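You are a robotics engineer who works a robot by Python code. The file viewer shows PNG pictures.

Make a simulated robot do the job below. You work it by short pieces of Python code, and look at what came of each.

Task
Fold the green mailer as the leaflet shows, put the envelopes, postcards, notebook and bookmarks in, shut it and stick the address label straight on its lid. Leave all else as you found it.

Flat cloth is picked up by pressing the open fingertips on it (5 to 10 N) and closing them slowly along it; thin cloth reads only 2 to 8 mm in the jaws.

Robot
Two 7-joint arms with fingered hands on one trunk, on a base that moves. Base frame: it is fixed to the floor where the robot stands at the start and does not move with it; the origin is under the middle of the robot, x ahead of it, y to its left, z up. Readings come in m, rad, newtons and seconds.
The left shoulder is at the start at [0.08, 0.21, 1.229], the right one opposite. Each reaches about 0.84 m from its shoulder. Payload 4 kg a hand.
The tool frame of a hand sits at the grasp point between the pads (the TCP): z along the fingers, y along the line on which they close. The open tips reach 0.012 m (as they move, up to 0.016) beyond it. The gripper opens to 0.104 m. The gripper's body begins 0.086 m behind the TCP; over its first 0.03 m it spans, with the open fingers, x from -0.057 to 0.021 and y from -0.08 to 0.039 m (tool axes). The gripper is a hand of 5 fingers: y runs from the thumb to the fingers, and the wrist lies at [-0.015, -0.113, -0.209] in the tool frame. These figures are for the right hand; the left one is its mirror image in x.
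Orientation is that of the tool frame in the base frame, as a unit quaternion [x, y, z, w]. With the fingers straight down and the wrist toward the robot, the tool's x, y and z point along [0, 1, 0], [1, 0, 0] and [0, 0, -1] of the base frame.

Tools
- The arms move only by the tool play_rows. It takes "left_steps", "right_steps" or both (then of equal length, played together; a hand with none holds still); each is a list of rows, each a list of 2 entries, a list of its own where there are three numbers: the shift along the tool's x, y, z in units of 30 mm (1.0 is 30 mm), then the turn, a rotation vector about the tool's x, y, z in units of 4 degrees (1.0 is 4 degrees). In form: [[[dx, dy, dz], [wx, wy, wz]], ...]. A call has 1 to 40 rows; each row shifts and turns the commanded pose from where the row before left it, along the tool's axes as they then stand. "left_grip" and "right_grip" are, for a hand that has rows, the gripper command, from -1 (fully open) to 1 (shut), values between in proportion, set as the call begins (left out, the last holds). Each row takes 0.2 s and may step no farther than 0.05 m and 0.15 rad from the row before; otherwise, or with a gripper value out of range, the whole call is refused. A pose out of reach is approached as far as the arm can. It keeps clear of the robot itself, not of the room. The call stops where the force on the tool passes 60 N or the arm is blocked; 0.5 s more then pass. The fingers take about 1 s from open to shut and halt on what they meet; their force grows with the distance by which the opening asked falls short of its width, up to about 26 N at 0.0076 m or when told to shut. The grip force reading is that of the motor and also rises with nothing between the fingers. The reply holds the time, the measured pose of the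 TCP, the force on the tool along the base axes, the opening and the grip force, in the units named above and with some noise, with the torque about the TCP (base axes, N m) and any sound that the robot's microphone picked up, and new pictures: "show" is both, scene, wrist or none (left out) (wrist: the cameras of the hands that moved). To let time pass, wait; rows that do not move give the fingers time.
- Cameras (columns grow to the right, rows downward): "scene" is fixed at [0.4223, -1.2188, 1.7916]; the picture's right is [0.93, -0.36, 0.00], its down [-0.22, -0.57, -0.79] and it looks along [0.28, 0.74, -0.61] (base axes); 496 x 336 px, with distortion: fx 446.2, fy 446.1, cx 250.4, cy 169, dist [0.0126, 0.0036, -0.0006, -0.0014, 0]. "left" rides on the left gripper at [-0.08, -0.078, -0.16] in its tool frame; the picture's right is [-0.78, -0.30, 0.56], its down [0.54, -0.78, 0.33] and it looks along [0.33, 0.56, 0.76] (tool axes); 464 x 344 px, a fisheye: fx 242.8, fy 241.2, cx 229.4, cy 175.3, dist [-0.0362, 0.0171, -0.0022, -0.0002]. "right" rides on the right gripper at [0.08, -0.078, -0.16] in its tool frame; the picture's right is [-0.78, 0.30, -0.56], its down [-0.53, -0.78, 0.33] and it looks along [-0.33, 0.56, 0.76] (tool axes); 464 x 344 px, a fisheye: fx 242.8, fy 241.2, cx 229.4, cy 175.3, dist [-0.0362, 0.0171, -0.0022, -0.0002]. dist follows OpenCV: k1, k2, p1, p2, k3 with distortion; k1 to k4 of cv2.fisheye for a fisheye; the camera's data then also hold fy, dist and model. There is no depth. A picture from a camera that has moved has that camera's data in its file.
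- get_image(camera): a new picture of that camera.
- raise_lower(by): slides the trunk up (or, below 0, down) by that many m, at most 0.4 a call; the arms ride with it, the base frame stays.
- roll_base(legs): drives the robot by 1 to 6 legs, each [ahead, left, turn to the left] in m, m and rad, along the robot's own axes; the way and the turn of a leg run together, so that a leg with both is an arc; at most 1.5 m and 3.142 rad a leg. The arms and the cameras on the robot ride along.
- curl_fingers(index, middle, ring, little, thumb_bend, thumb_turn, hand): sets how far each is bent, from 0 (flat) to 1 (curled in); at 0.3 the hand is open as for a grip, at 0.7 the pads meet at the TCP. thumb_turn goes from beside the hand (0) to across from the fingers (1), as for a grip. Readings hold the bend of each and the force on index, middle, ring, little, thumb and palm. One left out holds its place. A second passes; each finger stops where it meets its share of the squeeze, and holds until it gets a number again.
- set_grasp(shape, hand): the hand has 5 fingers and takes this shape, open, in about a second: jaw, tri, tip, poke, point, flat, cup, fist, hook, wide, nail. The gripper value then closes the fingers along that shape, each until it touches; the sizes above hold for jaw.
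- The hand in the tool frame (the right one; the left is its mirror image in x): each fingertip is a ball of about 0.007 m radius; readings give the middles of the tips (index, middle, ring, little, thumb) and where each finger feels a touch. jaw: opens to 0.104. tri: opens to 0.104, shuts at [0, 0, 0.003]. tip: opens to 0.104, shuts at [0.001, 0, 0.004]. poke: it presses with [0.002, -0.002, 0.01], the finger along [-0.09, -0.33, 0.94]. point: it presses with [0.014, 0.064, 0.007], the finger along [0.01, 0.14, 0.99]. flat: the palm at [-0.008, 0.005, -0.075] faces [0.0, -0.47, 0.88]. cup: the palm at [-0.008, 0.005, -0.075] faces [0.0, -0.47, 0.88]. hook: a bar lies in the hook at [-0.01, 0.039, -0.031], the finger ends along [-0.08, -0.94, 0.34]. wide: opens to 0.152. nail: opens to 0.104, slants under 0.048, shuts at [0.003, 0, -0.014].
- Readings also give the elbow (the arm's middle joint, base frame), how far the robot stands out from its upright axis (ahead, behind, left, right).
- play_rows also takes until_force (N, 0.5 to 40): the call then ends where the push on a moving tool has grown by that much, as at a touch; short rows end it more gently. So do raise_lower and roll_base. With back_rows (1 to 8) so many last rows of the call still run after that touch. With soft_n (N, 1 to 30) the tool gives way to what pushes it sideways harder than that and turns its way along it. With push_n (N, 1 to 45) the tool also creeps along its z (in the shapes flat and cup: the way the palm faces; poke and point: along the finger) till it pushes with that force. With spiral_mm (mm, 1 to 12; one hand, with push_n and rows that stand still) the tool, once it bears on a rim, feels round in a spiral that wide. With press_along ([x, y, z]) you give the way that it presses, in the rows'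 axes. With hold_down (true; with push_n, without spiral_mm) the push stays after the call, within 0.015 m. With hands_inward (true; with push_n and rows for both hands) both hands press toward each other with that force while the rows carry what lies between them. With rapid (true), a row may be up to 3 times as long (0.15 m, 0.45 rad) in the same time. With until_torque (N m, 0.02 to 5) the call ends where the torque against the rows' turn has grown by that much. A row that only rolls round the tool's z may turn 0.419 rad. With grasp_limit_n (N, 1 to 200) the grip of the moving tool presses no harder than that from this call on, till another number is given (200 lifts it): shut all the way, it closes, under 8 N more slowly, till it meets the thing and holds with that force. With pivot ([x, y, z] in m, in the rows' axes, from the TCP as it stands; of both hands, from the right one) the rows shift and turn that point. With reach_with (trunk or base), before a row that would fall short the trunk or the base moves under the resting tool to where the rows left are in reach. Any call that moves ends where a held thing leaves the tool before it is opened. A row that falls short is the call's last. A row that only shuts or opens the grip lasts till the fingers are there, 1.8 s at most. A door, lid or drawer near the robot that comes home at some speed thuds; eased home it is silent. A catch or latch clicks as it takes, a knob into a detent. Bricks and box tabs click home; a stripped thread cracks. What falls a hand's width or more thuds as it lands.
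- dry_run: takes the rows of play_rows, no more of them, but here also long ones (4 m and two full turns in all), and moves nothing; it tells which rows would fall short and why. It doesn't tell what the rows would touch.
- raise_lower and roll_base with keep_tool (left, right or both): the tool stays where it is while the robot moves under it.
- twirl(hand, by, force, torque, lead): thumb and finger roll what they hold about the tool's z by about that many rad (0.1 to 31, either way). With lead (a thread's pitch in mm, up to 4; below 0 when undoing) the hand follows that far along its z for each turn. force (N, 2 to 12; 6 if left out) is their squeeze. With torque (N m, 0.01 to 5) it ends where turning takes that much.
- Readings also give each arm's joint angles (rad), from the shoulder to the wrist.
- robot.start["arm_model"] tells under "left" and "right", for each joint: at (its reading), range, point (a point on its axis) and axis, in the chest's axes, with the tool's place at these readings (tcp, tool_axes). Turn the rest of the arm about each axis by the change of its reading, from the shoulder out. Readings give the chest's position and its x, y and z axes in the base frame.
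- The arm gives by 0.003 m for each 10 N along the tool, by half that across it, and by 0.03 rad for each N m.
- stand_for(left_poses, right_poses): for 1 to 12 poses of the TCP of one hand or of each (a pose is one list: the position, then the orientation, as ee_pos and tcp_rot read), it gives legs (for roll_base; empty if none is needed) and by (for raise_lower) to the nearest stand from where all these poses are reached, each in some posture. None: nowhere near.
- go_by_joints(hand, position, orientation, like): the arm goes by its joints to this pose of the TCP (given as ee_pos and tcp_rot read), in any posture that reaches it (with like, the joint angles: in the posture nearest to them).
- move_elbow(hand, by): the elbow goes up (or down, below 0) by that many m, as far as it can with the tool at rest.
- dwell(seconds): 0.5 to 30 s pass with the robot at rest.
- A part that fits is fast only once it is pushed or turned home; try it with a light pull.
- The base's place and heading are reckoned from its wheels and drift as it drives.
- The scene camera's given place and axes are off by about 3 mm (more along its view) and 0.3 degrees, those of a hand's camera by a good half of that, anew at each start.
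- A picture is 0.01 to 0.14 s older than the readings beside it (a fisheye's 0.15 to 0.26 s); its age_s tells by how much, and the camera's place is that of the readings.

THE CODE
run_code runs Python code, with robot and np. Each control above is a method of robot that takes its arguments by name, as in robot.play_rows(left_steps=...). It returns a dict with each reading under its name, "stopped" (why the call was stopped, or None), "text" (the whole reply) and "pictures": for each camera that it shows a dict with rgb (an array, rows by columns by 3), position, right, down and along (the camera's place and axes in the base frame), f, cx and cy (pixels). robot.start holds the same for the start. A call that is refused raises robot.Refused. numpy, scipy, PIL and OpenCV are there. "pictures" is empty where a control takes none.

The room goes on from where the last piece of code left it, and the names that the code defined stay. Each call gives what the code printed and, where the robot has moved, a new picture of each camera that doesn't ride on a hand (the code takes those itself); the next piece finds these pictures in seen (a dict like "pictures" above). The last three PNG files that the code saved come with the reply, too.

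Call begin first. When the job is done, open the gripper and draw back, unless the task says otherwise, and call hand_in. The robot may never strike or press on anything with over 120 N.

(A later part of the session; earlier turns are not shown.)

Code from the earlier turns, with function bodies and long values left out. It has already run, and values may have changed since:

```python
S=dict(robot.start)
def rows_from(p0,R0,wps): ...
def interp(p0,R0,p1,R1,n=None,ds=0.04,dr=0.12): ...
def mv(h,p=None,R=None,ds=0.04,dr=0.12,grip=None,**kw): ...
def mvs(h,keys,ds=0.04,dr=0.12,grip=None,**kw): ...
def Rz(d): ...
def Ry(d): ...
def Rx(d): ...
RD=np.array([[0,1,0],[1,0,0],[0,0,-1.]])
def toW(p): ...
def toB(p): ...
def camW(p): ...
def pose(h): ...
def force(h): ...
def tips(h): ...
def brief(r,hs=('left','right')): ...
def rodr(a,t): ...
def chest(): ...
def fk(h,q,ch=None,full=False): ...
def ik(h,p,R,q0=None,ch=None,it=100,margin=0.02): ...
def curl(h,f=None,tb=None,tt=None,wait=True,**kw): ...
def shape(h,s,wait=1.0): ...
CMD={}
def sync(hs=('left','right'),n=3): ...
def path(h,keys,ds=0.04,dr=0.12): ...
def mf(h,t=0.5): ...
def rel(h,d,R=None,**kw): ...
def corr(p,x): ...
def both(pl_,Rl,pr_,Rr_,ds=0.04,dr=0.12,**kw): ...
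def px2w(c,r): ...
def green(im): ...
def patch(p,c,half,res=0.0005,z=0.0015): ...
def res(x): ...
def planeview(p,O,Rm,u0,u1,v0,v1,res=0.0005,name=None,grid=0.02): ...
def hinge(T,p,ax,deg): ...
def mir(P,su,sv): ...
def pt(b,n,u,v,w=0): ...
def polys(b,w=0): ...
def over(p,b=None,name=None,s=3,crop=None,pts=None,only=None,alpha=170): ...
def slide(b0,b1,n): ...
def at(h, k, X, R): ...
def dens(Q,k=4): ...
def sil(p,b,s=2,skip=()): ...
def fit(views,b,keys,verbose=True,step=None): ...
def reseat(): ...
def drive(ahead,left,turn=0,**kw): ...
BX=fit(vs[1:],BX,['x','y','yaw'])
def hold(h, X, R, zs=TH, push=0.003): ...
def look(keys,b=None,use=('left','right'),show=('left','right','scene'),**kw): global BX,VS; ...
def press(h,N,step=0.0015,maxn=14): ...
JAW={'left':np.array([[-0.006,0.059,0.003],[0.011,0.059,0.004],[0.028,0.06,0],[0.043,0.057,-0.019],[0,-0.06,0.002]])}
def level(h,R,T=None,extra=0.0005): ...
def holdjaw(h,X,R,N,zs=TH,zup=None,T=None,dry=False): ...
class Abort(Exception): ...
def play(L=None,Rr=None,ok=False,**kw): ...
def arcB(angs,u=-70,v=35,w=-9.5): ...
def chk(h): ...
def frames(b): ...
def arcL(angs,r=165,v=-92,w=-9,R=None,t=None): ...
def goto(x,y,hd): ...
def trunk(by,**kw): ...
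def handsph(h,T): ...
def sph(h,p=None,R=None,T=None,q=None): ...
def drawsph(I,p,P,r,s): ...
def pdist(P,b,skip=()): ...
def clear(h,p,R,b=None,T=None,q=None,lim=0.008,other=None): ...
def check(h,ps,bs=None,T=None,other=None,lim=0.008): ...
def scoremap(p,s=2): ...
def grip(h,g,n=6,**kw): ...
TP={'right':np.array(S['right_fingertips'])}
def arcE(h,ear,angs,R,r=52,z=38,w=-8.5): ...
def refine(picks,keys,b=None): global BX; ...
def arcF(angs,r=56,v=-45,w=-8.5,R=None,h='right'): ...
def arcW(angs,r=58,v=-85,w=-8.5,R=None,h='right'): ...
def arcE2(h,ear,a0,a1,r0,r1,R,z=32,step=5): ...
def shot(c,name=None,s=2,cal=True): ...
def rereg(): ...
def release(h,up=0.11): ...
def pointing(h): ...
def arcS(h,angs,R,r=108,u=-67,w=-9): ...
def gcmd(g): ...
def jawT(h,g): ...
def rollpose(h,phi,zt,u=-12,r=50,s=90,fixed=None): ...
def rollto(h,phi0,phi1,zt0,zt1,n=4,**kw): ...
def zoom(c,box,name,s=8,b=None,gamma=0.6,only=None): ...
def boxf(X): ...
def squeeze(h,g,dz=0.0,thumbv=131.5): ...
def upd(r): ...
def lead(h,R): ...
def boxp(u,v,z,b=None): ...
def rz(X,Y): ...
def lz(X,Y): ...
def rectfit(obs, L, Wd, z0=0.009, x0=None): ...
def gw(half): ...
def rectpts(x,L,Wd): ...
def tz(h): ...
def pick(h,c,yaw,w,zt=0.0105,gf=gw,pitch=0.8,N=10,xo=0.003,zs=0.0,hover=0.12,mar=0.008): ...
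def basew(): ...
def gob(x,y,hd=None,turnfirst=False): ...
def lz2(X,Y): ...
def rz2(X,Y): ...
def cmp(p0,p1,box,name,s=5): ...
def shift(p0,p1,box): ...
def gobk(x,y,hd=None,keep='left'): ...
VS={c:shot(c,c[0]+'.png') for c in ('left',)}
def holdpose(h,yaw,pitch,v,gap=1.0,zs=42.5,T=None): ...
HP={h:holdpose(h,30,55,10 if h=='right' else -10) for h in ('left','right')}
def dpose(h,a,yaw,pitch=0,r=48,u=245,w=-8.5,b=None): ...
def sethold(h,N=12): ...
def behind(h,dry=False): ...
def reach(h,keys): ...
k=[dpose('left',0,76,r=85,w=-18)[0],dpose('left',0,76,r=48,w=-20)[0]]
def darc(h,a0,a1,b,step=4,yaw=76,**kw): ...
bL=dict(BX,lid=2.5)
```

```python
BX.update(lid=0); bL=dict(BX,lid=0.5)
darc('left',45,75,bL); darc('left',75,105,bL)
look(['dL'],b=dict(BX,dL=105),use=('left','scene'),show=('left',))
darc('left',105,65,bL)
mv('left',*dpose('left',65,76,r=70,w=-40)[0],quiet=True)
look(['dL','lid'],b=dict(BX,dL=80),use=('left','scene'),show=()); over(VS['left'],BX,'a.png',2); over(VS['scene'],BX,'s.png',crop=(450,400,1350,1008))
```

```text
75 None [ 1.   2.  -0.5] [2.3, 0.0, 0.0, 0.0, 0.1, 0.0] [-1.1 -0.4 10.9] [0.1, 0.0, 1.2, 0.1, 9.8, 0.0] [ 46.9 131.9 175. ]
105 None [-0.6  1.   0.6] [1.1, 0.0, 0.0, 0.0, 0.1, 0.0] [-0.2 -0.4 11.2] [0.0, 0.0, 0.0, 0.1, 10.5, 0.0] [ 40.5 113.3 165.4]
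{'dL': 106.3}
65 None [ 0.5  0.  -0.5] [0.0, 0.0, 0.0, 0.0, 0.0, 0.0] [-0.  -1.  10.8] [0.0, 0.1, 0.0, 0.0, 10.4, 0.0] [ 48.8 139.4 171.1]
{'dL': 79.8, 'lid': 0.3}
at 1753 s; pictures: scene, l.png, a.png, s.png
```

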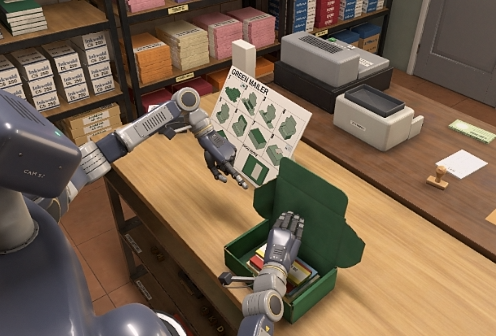

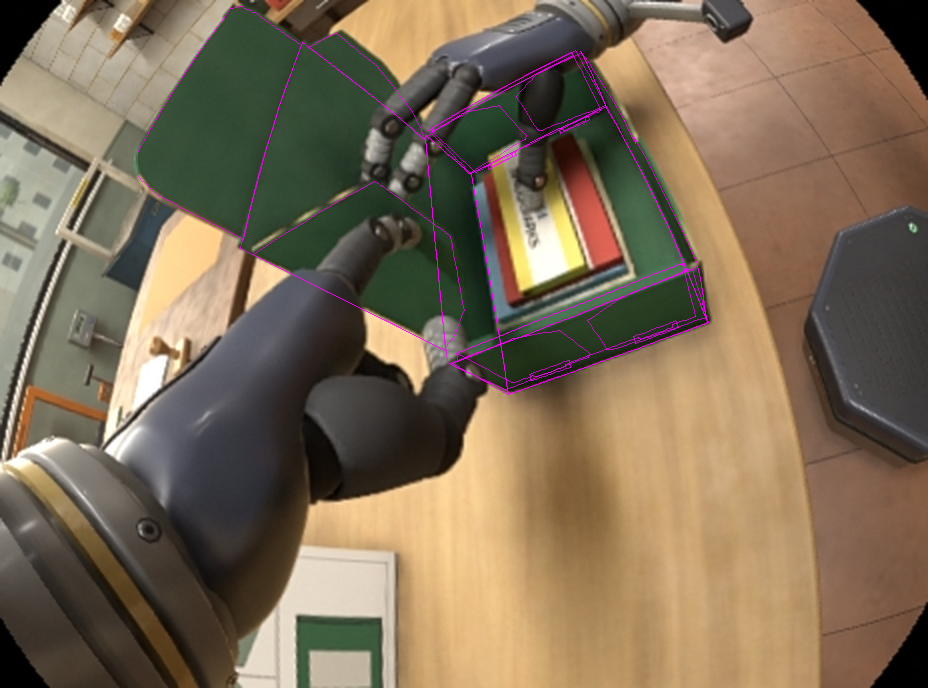

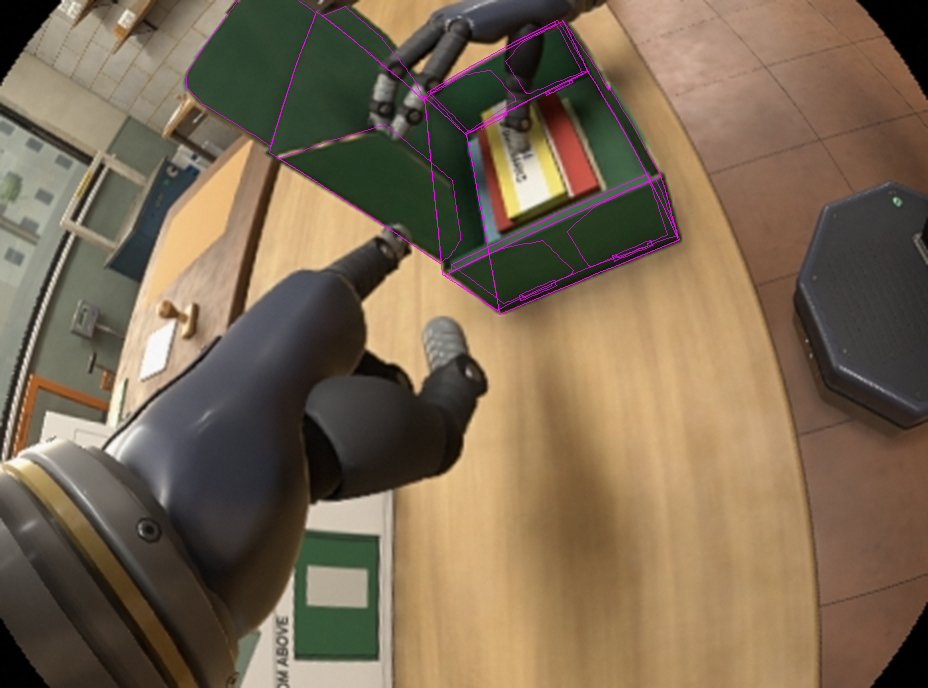

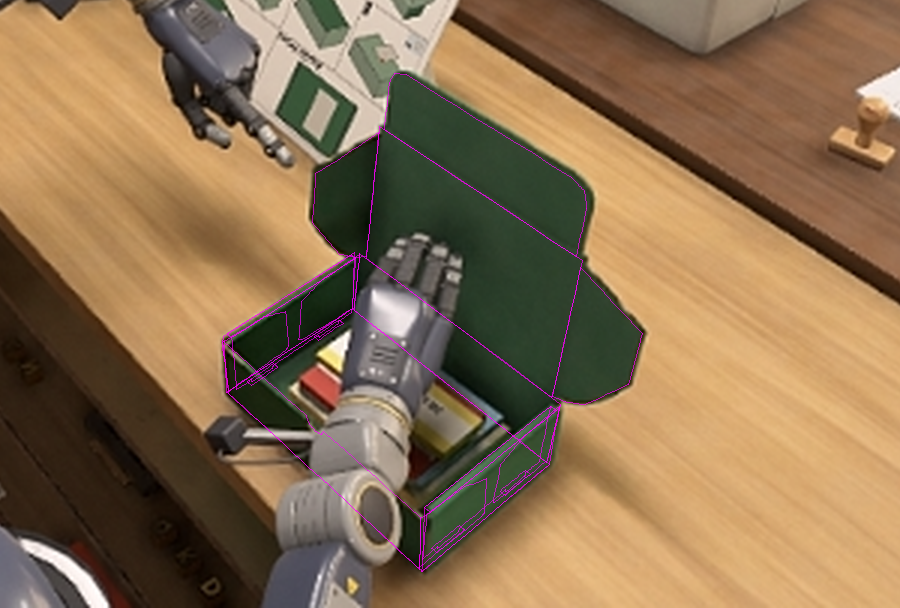

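```python
BX.update(lid=0)
def tpose(h,a,yaw=76,pitch=-12,r=50,v=65,w=-8.5,b=None):
    s=1 if h=='left' else -1
    bb=dict(b or BX,tuck=a); R=Rz(BX['yaw']-s*yaw)@Ry(-pitch)@RD
    return (at(h,TP[h][0],pt(bb,'tuck',301+r,s*v,w),R),R),bb
q,e=ik('right',*pose('right')); oth=sph('right',None,None,None,q)
for yaw,pitch in [(76,-12),(76,0),(85,-12)]:
    print(yaw,pitch)
    L=[tpose('left',0,yaw,pitch,w=-20)]+[tpose('left',a,yaw,pitch) for a in [0,20,45,70,90,102]]
    check('left',[l[0] for l in L],[l[1] for l in L],TP['left'],oth,lim=0.015)
```

```text
76 -12
0  tuck:f0=6
1  tuck:f0=-5
2  tuck:f0=0
3  tuck:f0=0
4  tuck:f0=0
5  tuck:f0=0
6  tuck:f0=0
76 0
0  tuck:f0=4 tuck:th=12
1  tuck:f0=-6
2  tuck:f0=-1
3  tuck:f0=0
4  tuck:f0=0
5  tuck:f0=0
6  tuck:f0=0
85 -12
0 ik 0.012 tuck:f0=9
1 ik 0.003 tuck:f0=-2
2  tuck:f0=0
3  tuck:f0=0
4  tuck:f0=0
5  tuck:f0=0
6  tuck:f0=0
at 1753 s; pictures: none, as the robot has not moved
```

```python
press('right',15)
k=[dpose('left',65,76,r=70,w=-50,u=330)[0],tpose('left',0,r=95,v=120,w=0)[0],tpose('left',0,r=90,v=65,w=-21)[0],tpose('left',0,r=50,v=65,w=-21)[0]]
check('left',k,T=TP['left'],lim=0.015)
assert reach('left',k)
mvs('left',k,ds=0.025,quiet=True); chk('left')
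def tarc(h,a0,a1,b,step=4,**kw):
    A=np.linspace(a0,a1,int(np.ceil(abs(a1-a0)/step))+1)[1:]
    w=[tpose(h,a,b=b,**kw)[0] for a in A]
    w=interp(*CMD[h],*w[0],ds=0.004)+w[1:]
    r=play(L=w if h=='left' else None,Rr=w if h=='right' else None,quiet=True,ok=True)
    o='right' if h=='left' else 'left'; f=mf(h); g=np.round(force(o),1)
    print(a1,r['stopped'],f.round(1),S[h+'_finger forces'],g,S[o+'_finger forces'],boxf(tips(h)[0]).round(1))
bL=dict(BX,lid=1)
tarc('left',-14,0,bL); tarc('left',0,15,bL); tarc('left',15,30,bL); tarc('left',30,45,bL)
look([],b=dict(BX,tuck=45),show=('left','scene'))
```

```text
press right [ 0.1284 -0.0672  0.1017] [-1.5283 -1.7122 15.03  ] [0.0, 0.1, 0.1, 0.1, 15.2, 0.0]
0  
1  
2 ik 0.003 
3  tuck:f0=7 tuck:th=15
0 None [ 1.1 -0.6  0.5] [0.8, 0.0, 0.1, 0.1, 0.0, 0.0] [-3.7 -1.7 15. ] [0.1, 0.1, 2.7, 0.0, 14.0, 0.0] [100.1  69.4 273.4]
15 None [ 2.   0.7 -0.2] [2.6, 0.0, 0.0, 0.0, 0.1, 0.0] [-6.1 -1.8 13.3] [0.0, 0.0, 6.6, 0.1, 12.8, 0.0] [ 85.3  58.7 280.5]
30 None [2.9 0.7 0.6] [2.5, 0.0, 0.0, 0.0, 0.1, 0.0] [-7.4 -3.3 12.3] [0.0, 0.1, 6.9, 0.0, 13.4, 0.0] [ 83.3  59.4 280.9]
45 None [5.  1.  1.9] [5.5, 0.0, 0.1, 0.1, 0.1, 0.0] [-10.6  -2.1  10. ] [0.0, 0.0, 13.1, 0.0, 10.2, 0.0] [ 66.9  68.3 269.3]
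at 1768 s; pictures: scene, l.png, s.png
```

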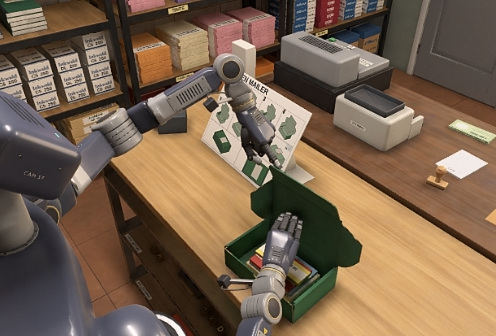

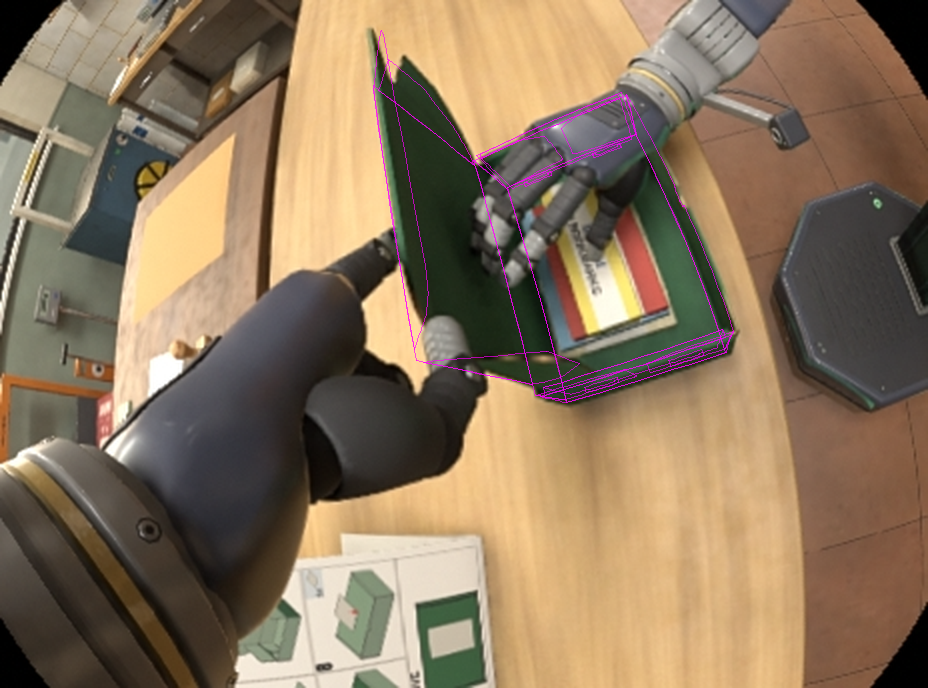

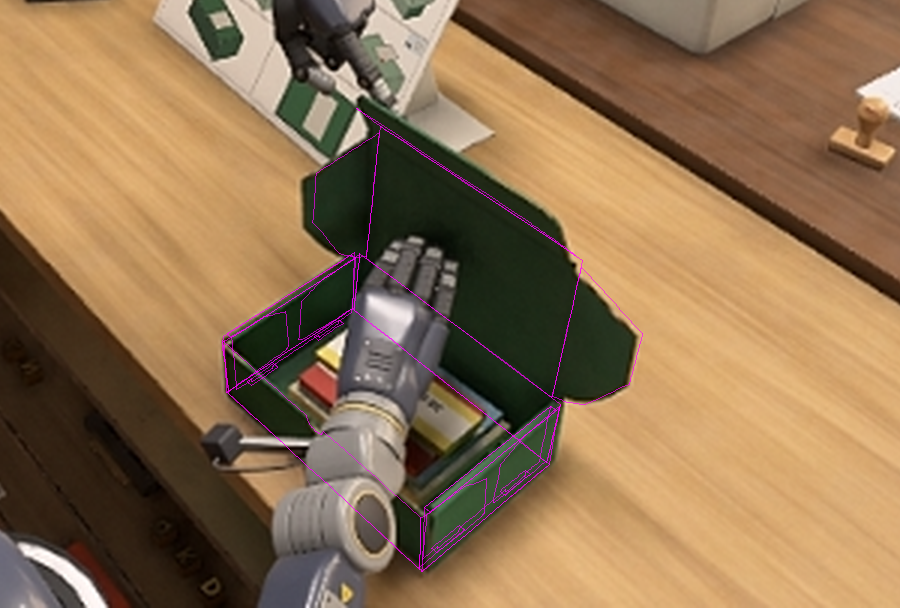

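```python
look(['lid','tuck','B','x'],b=dict(BX,tuck=30,lid=5),use=('left','scene'),show=())
press('right',14)
bL=dict(BX,lid=4,B=86,x=bL['x'])
for a0,a1 in [(35,42),(42,50),(50,58)]:
    tarc('left',a0,a1,bL,r=52)
look(['lid','tuck','B','x'],b=dict(BX,tuck=55,lid=4),use=('left','scene'),show=('left','scene'))
```

```text
{'lid': 5.3, 'tuck': 20.8, 'B': 86.1, 'x': 0.0952}
press right [ 0.1255 -0.0654  0.1016] [-8.5563 -1.1217 15.    ] [0.0, 0.0, 6.9, 0.0, 17.2, 0.0]
42 None [ 3.4 -1.9  2.3] [4.8, 0.1, 0.0, 0.1, 0.1, 0.0] [-8.1 -0.3 14.6] [0.1, 0.0, 9.1, 0.1, 14.7, 0.0] [ 51.5  60.5 275.3]
50 None [ 2.6 -2.7  3.9] [3.6, 0.1, 0.0, 0.0, 0.0, 0.0] [-4.5 -0.2 15.9] [0.0, 0.0, 4.5, 0.0, 16.7, 0.0] [ 53.8  66.  271.3]
58 None [ 2.8 -0.1  3.3] [4.7, 0.0, 0.0, 0.0, 0.0, 0.0] [-7.6 -0.  15. ] [0.1, 0.0, 8.8, 0.1, 13.3, 0.0] [ 44.5  64.  263.9]
{'lid': 5.2, 'tuck': 50.6, 'B': 85.9, 'x': 0.0966}
at 1777 s; pictures: scene, l.png, s.png
```

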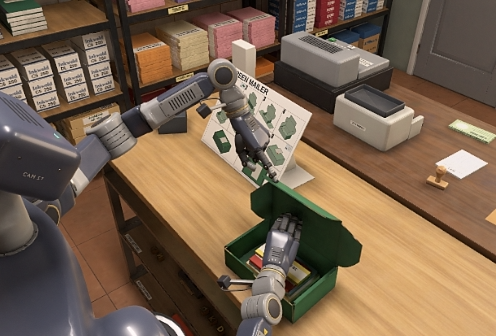

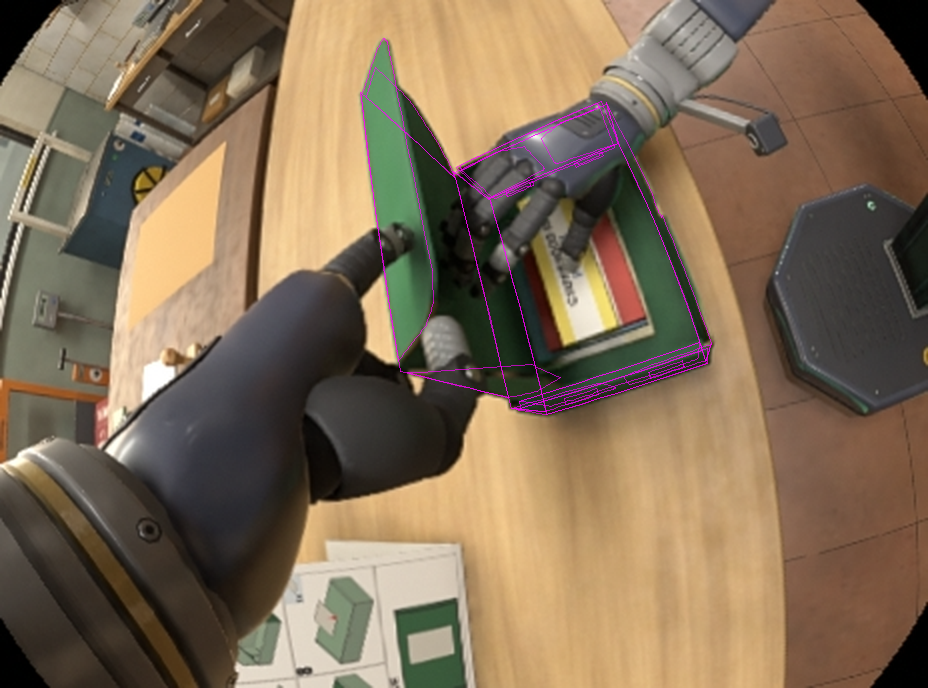

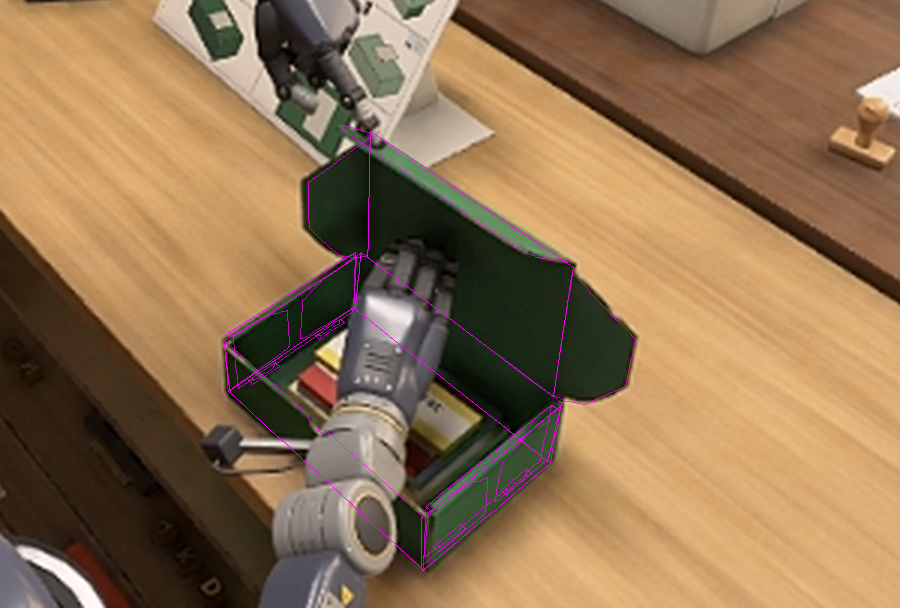

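```python
bL=dict(BX,lid=4)
for a0,a1 in [(56,70),(70,85),(85,98)]:
    tarc('left',a0,a1,bL,r=50)
look(['lid','tuck','dL'],b=dict(BX,tuck=95,lid=4),use=('left','scene'),show=('left','scene'))
```

```text
70 None [2.2 1.4 3. ] [3.1, 0.1, 0.1, 0.0, 0.0, 0.1] [-3.1 -0.9 17.5] [0.0, 0.1, 2.8, 0.0, 16.5, 0.0] [ 43.7  62.2 256.9]
85 None [2.  0.2 3.5] [3.4, 0.0, 0.1, 0.0, 0.0, 0.0] [-4.1 -0.7 17.4] [0.0, 0.0, 1.8, 0.0, 17.0, 0.1] [ 34.8  66.1 241.4]
98 None [ 0.5 -0.7  4.1] [3.8, 0.0, 0.1, 0.0, 0.0, 0.1] [-4.5  0.5 14.8] [0.0, 0.0, 4.2, 0.0, 14.4, 0.0] [ 25.9  64.9 228.3]
{'lid': 5.5, 'tuck': 94.0, 'dL': 78.8}
at 1784 s; pictures: scene, l.png, s.png
```

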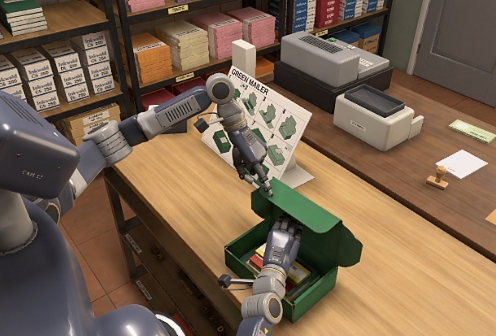

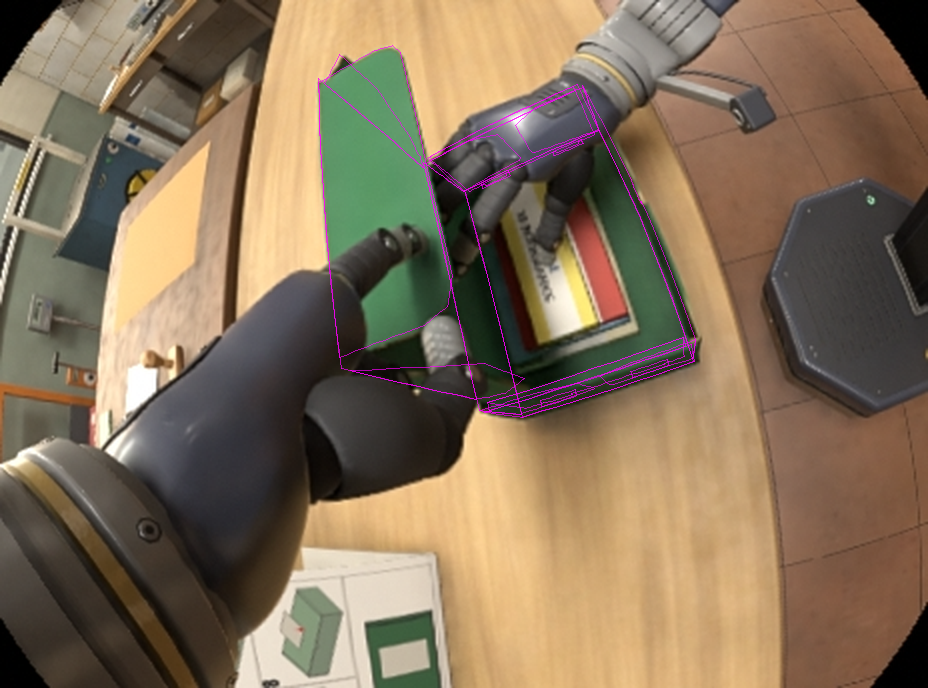

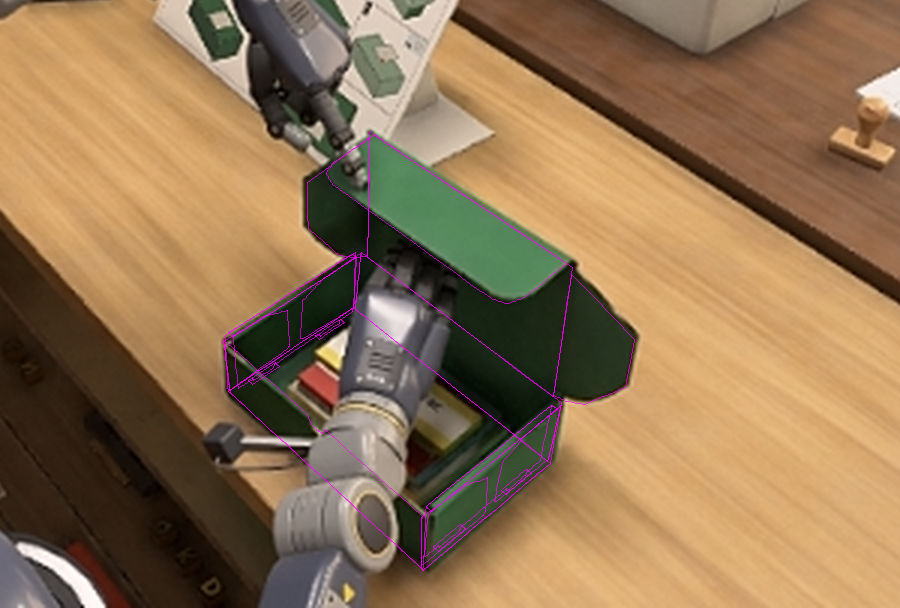

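```python
tarc('left',98,102,bL,r=50)
tarc('left',102,60,bL,r=50,step=5)
mvs('left',[tpose('left',60,w=-45,b=bL)[0],(boxp(-60,230,260),Rz(-40)@RD)],quiet=True)
def unhold(h):
    try: rel(h,Rz(BX['yaw'])@np.array([-0.006,0,0.018]),ds=0.004,quiet=True)
    except Abort as e:
        if 'held thing' not in str(e): raise
    rel(h,Rz(BX['yaw'])@np.array([-0.035,0,0.02]),ds=0.015,quiet=True)
    rel(h,Rz(BX['yaw'])@np.array([-0.06,0,0.04]),ds=0.02,quiet=True); chk(h)
unhold('right')
mv('right',boxp(-100,-210,220),Rz(30)@RD,quiet=True)
look(['x','y','yaw','lid','tuck','dL'],b=dict(BX,tuck=72,lid=2),use=('left','right','scene'))
```

```text
102 None [-0.2  0.2  2.9] [2.4, 0.0, 0.1, 0.1, 0.0, 0.1] [-2.3  0.7 16.1] [0.0, 0.1, 0.1, 0.1, 17.0, 0.0] [ 34.   64.2 229.4]
60 None [ 0.1  0.4 -0.1] [0.0, 0.0, 0.0, 0.1, 0.0, 0.1] [-1.8 -0.5 16.6] [0.0, 0.0, 0.1, 0.1, 17.0, 0.0] [ 43.   64.5 258.1]
resync right [-0.0001 -0.0033  0.0005]
{'x': 0.0977, 'y': -0.0912, 'yaw': -1.8, 'lid': 0.2, 'tuck': 68.4, 'dL': 78.0}
at 1803 s; pictures: scene, l.png, r.png, s.png
```

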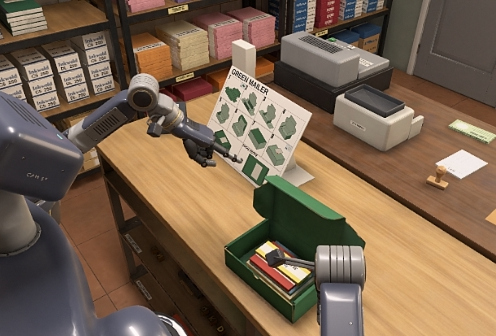

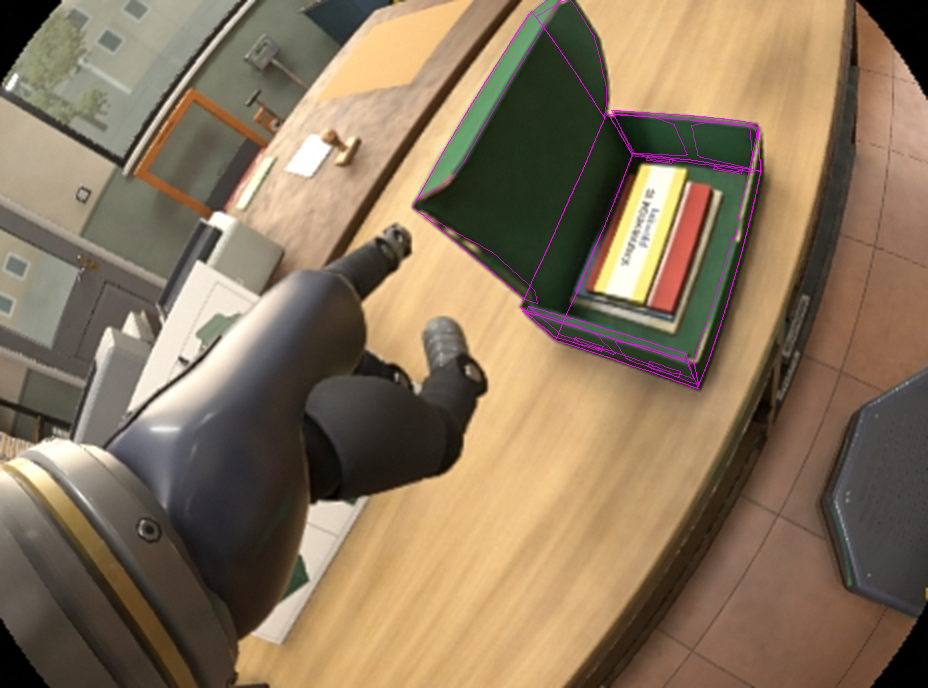

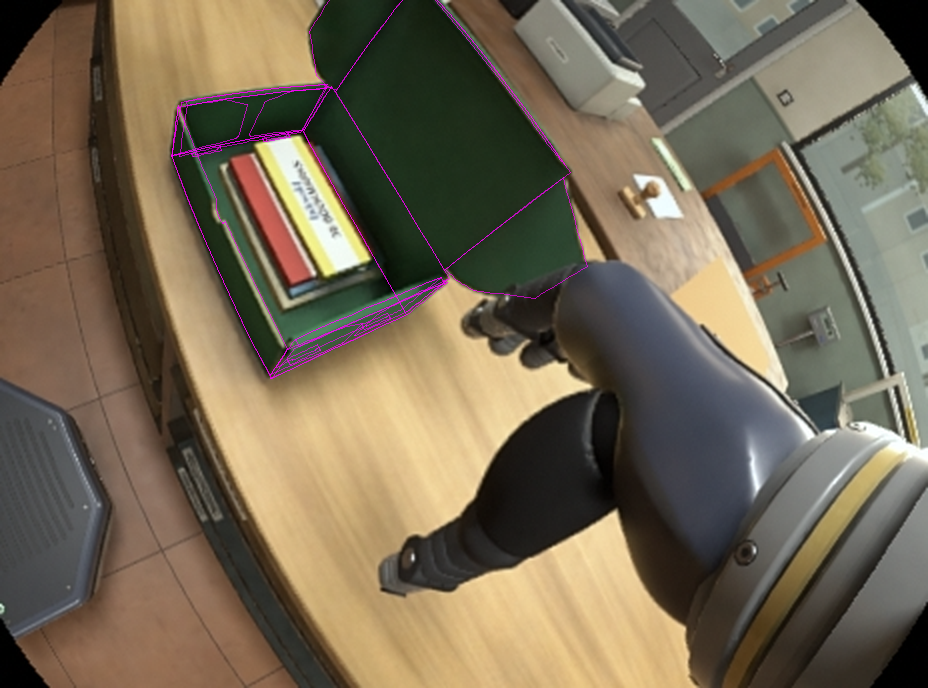

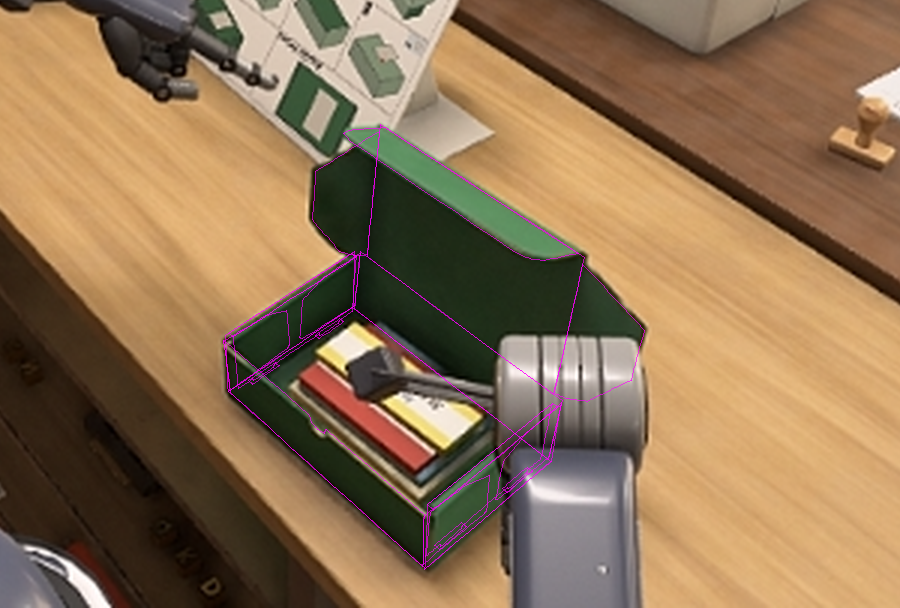

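```python
shape('left','jaw',1); pointing('right')
HP['left']=holdpose('left',30,55,-10,gap=0.5,zs=50)
p,R,n=HP['left']; D=lambda a,b,c: Rz(BX['yaw'])@np.array([a,b,c])
kh=[(p+D(-0.09,0.03,0.06),R),(p+D(-0.035,0,0.035),R),(p+D(-0.006,0,0.018),R)]
check('left',path('left',kh)[::2]+[kh[-1],(p,R)],T=JAW['left'],lim=0.015); print(reach('left',kh+[(p,R)]))
kr=[dpose('right',0,70,r=100,w=40)[0],dpose('right',0,72,r=85,w=-18)[0],dpose('right',0,76,r=48,w=-20)[0]]
check('right',path('right',kr,ds=0.02),T=TP['right'],lim=0.015); print(reach('right',kr))
```

```text
[0.0, 1.0, 1.0, 1.0, 0.99, 0.87]
0  
1  
2  
3  
4  
5  
6  lid:f2=8 lid:f1=14
7  lid:f2=1 lid:f1=6 lid:f3=9
True
0  
1  
2  
3  
4  
5  
6  
7  
8  
9  
10  
11  
12  
13  dR:f0=11
14  dR:f0=7
True
at 1814 s; pictures: scene
```

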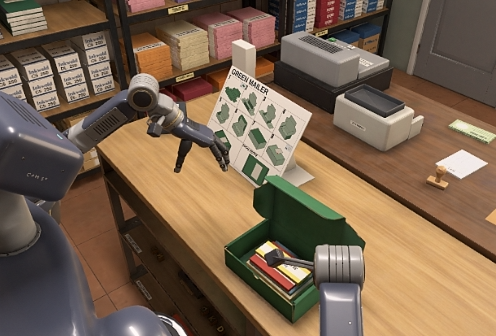

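```python
mvs('left',kh,ds=0.03,quiet=True); chk('left'); print(toW(S['left_elbow']))
mv('left',p+[0,0,0.002],R,ds=0.004,until_force=4,quiet=True); press('left',12); print(boxf(tips('left')).round(1).tolist())
mvs('right',kr,ds=0.025,quiet=True); chk('right')
bL=dict(BX,lid=1.0)
darc('right',-10,15,bL); darc('right',15,45,bL); darc('right',45,75,bL)
look(['lid','dR'],b=dict(BX,dR=75),use=('right','scene'),show=('right','scene'))
```

```text
[-0.3084  0.1915  0.078 ]
press left [ 0.13   -0.1173  0.1068] [ 2.6119 -2.2168 16.49  ] [0.0, 0.1, 0.0, 0.0, 16.1, 0.1]
[[60.9, -47.6, 152.6], [71.3, -33.7, 153.1], [76.9, -17.2, 156.1], [69.6, 3.5, 163.9], [4.6, -9.8, 56.5]]
15 None [ 1.5 -0.5 -0.4] [1.3, 0.0, 0.0, 0.0, 0.0, 0.0] [-0.7 -2.  10.5] [0.0, 0.0, 1.5, 0.1, 10.4, 0.0] [  83.3 -157.7  169.6]
45 None [ 1.2 -0.9 -0.3] [2.3, 0.1, 0.1, 0.1, 0.0, 0.0] [-2.4 -0.2 10. ] [0.0, 0.0, 2.2, 0.1, 10.0, 0.0] [  60.9 -153.   170.6]
75 None [ 0.3 -1.5  0.3] [0.8, 0.0, 0.0, 0.1, 0.1, 0.1] [-0.7  0.3  9.8] [0.0, 0.1, 0.5, 0.0, 10.4, 0.0] [  47.8 -139.2  164. ]
{'lid': -0.6, 'dR': 88.8}
at 1846 s; pictures: scene, r.png, s.png
```

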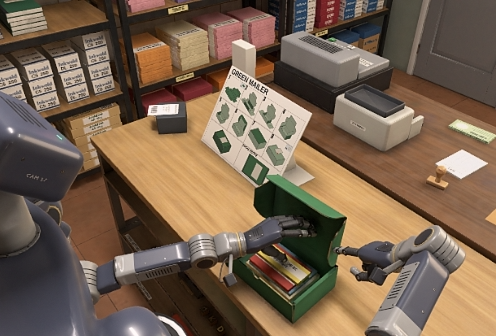

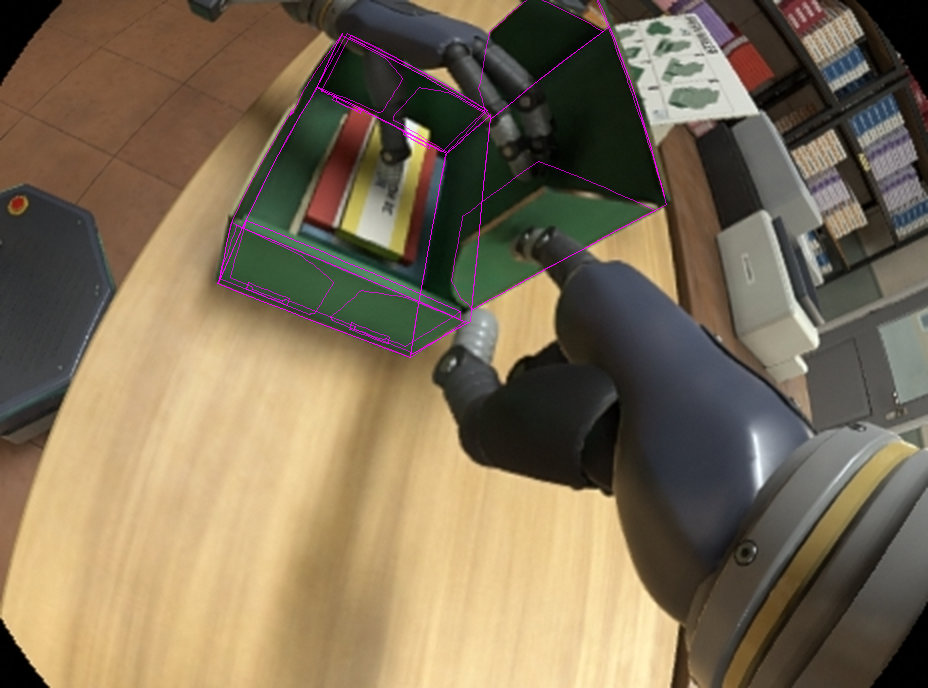

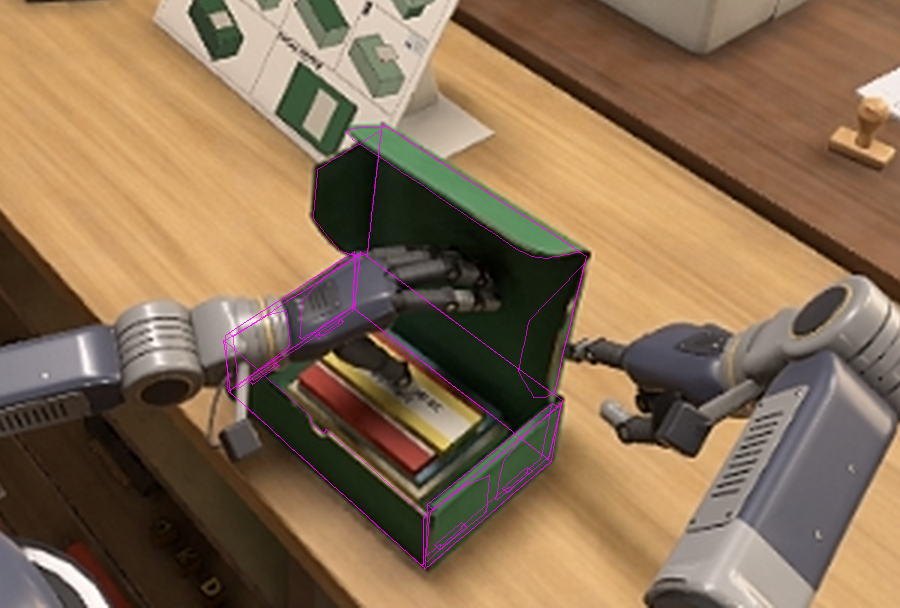

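```python
BX.update(lid=0,dR=72)
refine([('right',(546,189),('dR',272,-174,0)),('right',(462,240),('dR',218,-174,0))],['dR'])
darc('right',75,107,bL)
look([],b=dict(BX,dR=105),show=()); over(VS['right'],BX,'a.png',2)
darc('right',107,65,bL)
mv('right',*dpose('right',65,76,r=70,w=-40)[0],quiet=True)
look([],b=dict(BX,dR=79),show=('right','scene'))
```

```text
{'dR': 73.3628} [-3.  -0.6 -0.2  1.6]
107 None [ 0.1 -2.  -0.2] [1.3, 0.0, 0.1, 0.0, 0.0, 0.0] [-0.8 -0.8 11.2] [0.0, 0.0, 0.1, 0.0, 11.0, 0.1] [  31.4 -100.4  174.9]
65 None [-0.  -0.1 -0.2] [0.0, 0.0, 0.1, 0.1, 0.0, 0.0] [ 0.7 -0.3 11.6] [0.0, 0.0, 0.1, 0.0, 11.2, 0.0] [  49.8 -137.1  171.9]
at 1860 s; pictures: scene, a.png, r.png, s.png
```

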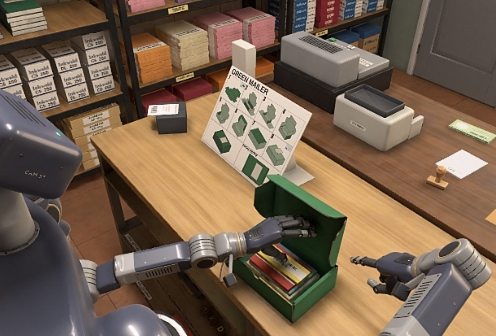

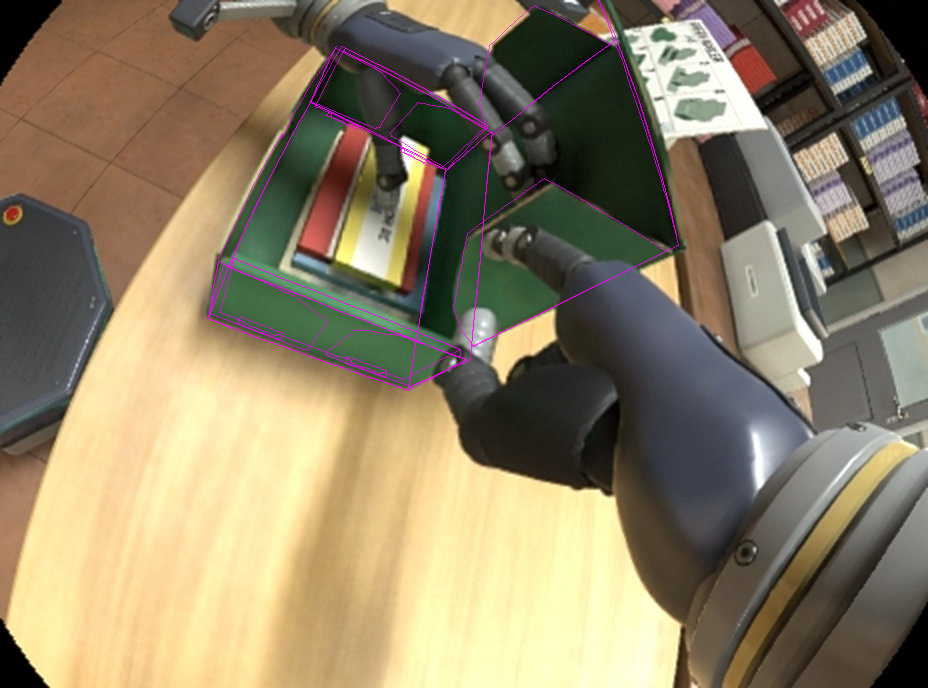

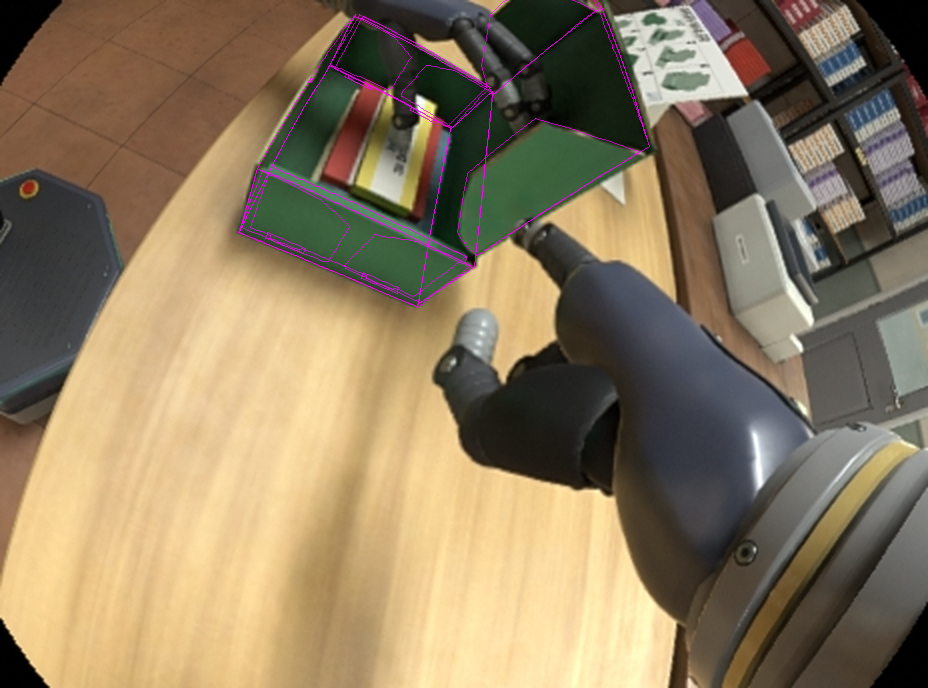

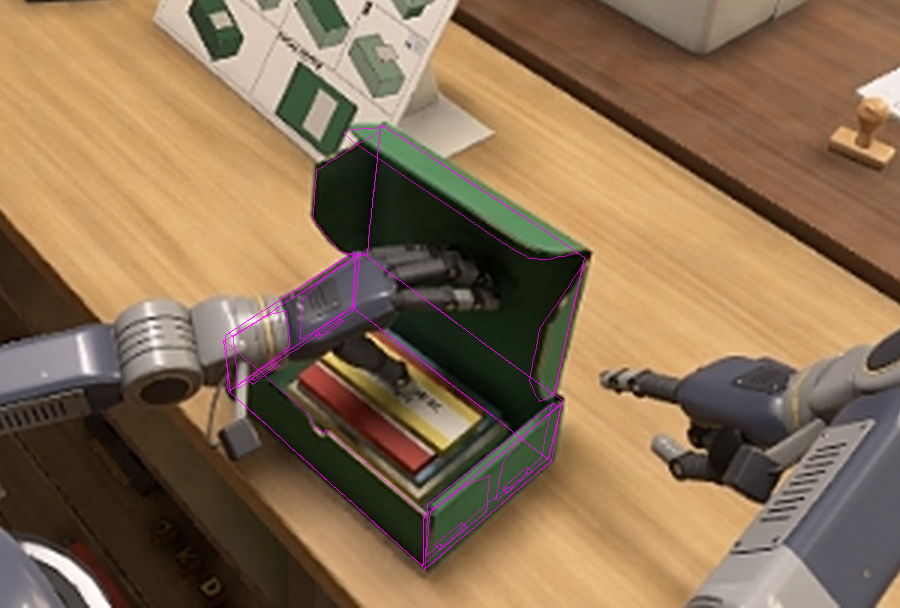

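```python
unhold('left')
mv('left',boxp(-70,215,200),Rz(-30)@RD,quiet=True)
look(['x','y','yaw','lid','tuck','dL'],b=dict(BX,tuck=63),use=('left','right','scene'),show=('left',))
def lpose(a,r,v,yaw,pitch,w=-8.5,b=None,roll=0):
    bb=dict(b or BX,lid=a); R=Rz(BX['yaw']+yaw)@Ry(-pitch)@Rx(roll)@RD
    return (at('right',TP['right'][0],pt(bb,'lid',150+r,v,w),R),R),bb
def lkey(a,w=-8.5):
    return lpose(a,np.interp(a,[0,30,62],[135,105,60]),np.interp(a,[0,30,62],[-88,-70,-40]),np.interp(a,[0,30,62],[80,80,80]),np.interp(a,[0,30,62],[-10,-15,-25]),w)
L=[lkey(0,-20)]+[lkey(a) for a in [0,10,20,30,40,50,62,75,94]]
check('right',[l[0] for l in L],[l[1] for l in L],TP['right'],lim=0.012)
```

```text
resync left [-0.0019  0.0019  0.0002]
{'x': 0.0969, 'y': -0.0916, 'yaw': -1.9, 'lid': -1.5, 'tuck': 66.7, 'dL': 77.8}
0  lid:f0=7 tuck:f0=7 dR:f0=9
1  lid:f0=-4 tuck:f0=-4 dR:f0=1
2  lid:f0=-2 tuck:f0=-1 dR:f0=1
3  lid:f0=0 tuck:f0=4 dR:f0=4
4  lid:f0=0 dR:th=9 lid:th=9 dR:f0=12
5  lid:f0=0 lid:th=3 dR:th=3
6  lid:f0=0 lid:th=7 dR:th=7
7  lid:f0=0
8  lid:f0=0
9  lid:f0=0
at 1875 s; pictures: scene, l.png
```

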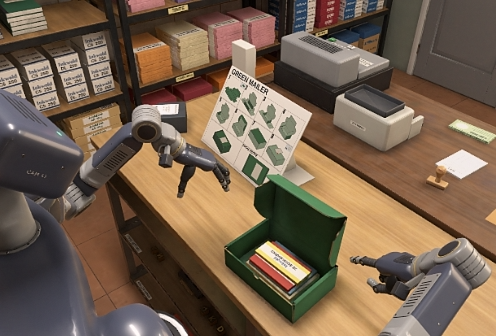

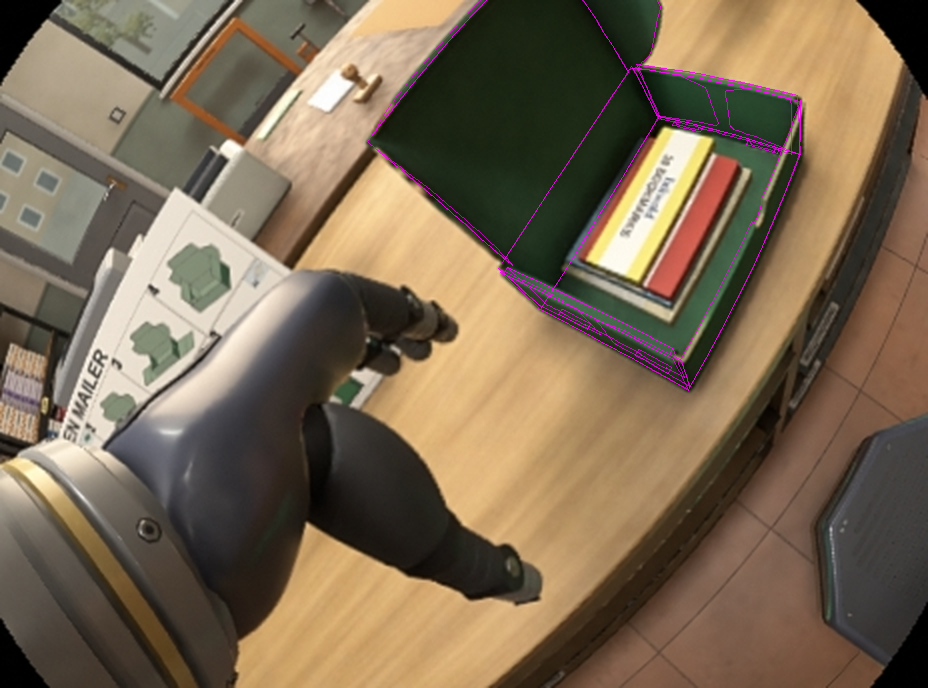

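```python
def lkey(a,w=-8.5,b=None):
    return lpose(a,np.interp(a,[-2,30,62],[128,100,60]),np.interp(a,[0,30,62],[-92,-78,-40]),np.interp(a,[0,30,62],[80,82,82]),np.interp(a,[0,30,62],[-6,-20,-28]),w,b=b)
L=[lkey(-1.5,-18)]+[lkey(a) for a in [0,10,20,30,40,50,62]]
check('right',[l[0] for l in L],[l[1] for l in L],TP['right'],lim=0.012)
k=[lpose(-1.5,120,-150,76,-3,w=-17)[0],lkey(-1.5,-18)[0]]
check('right',path('right',k,ds=0.02),T=TP['right'],lim=0.012)
assert reach('right',k+[l[0] for l in L])
mvs('right',k,ds=0.02,quiet=True); chk('right')
def larc(a0,a1,step=2,fn=None,**kw):
    A=np.linspace(a0,a1,int(np.ceil(abs(a1-a0)/step))+1)[1:]
    w=[(fn or lkey)(a,**kw)[0] for a in A]; w=interp(*CMD['right'],*w[0],ds=0.004)+w[1:]
    r=play(Rr=w,quiet=True,ok=True); print(a1,r['stopped'],mf('right').round(1),S['right_finger forces'],boxf(tips('right')[0]).round(1))
larc(-5,5); larc(5,15)
look(['x','y','yaw','lid','tilt'],b=dict(BX,lid=15),use=('left','right','scene'),show=('left','right'))
```

```text
0  dR:f0=4 lid:f0=4 tuck:f0=8
1  dR:f0=-4 lid:f0=-4 tuck:f0=3
2  dR:f0=-1 lid:f0=-1 tuck:f0=5
3  lid:f0=0 dR:f0=5 tuck:f0=9
4  lid:f0=0
5  lid:f0=0 lid:th=9 dR:th=9
6  lid:f0=0 lid:th=11 dR:th=11
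7  lid:f0=0
0  
1  
2  
3  
4  
5  lid:f0=9 dR:f0=9
6  dR:f0=4 lid:f0=4 tuck:f0=8
5 None [ 0.9  0.2 -0. ] [0.9, 0.0, 0.0, 0.1, 0.1, 0.0] [ 90.7 -82.2 200.8]
15 None [1.2 0.1 0.8] [0.6, 0.1, 0.0, 0.1, 0.1, 0.0] [ 70.1 -86.8 183.2]
{'x': 0.0951, 'y': -0.092, 'yaw': -2.9, 'lid': 11.4, 'tilt': -0.5}
at 1889 s; pictures: scene, l.png, r.png
```

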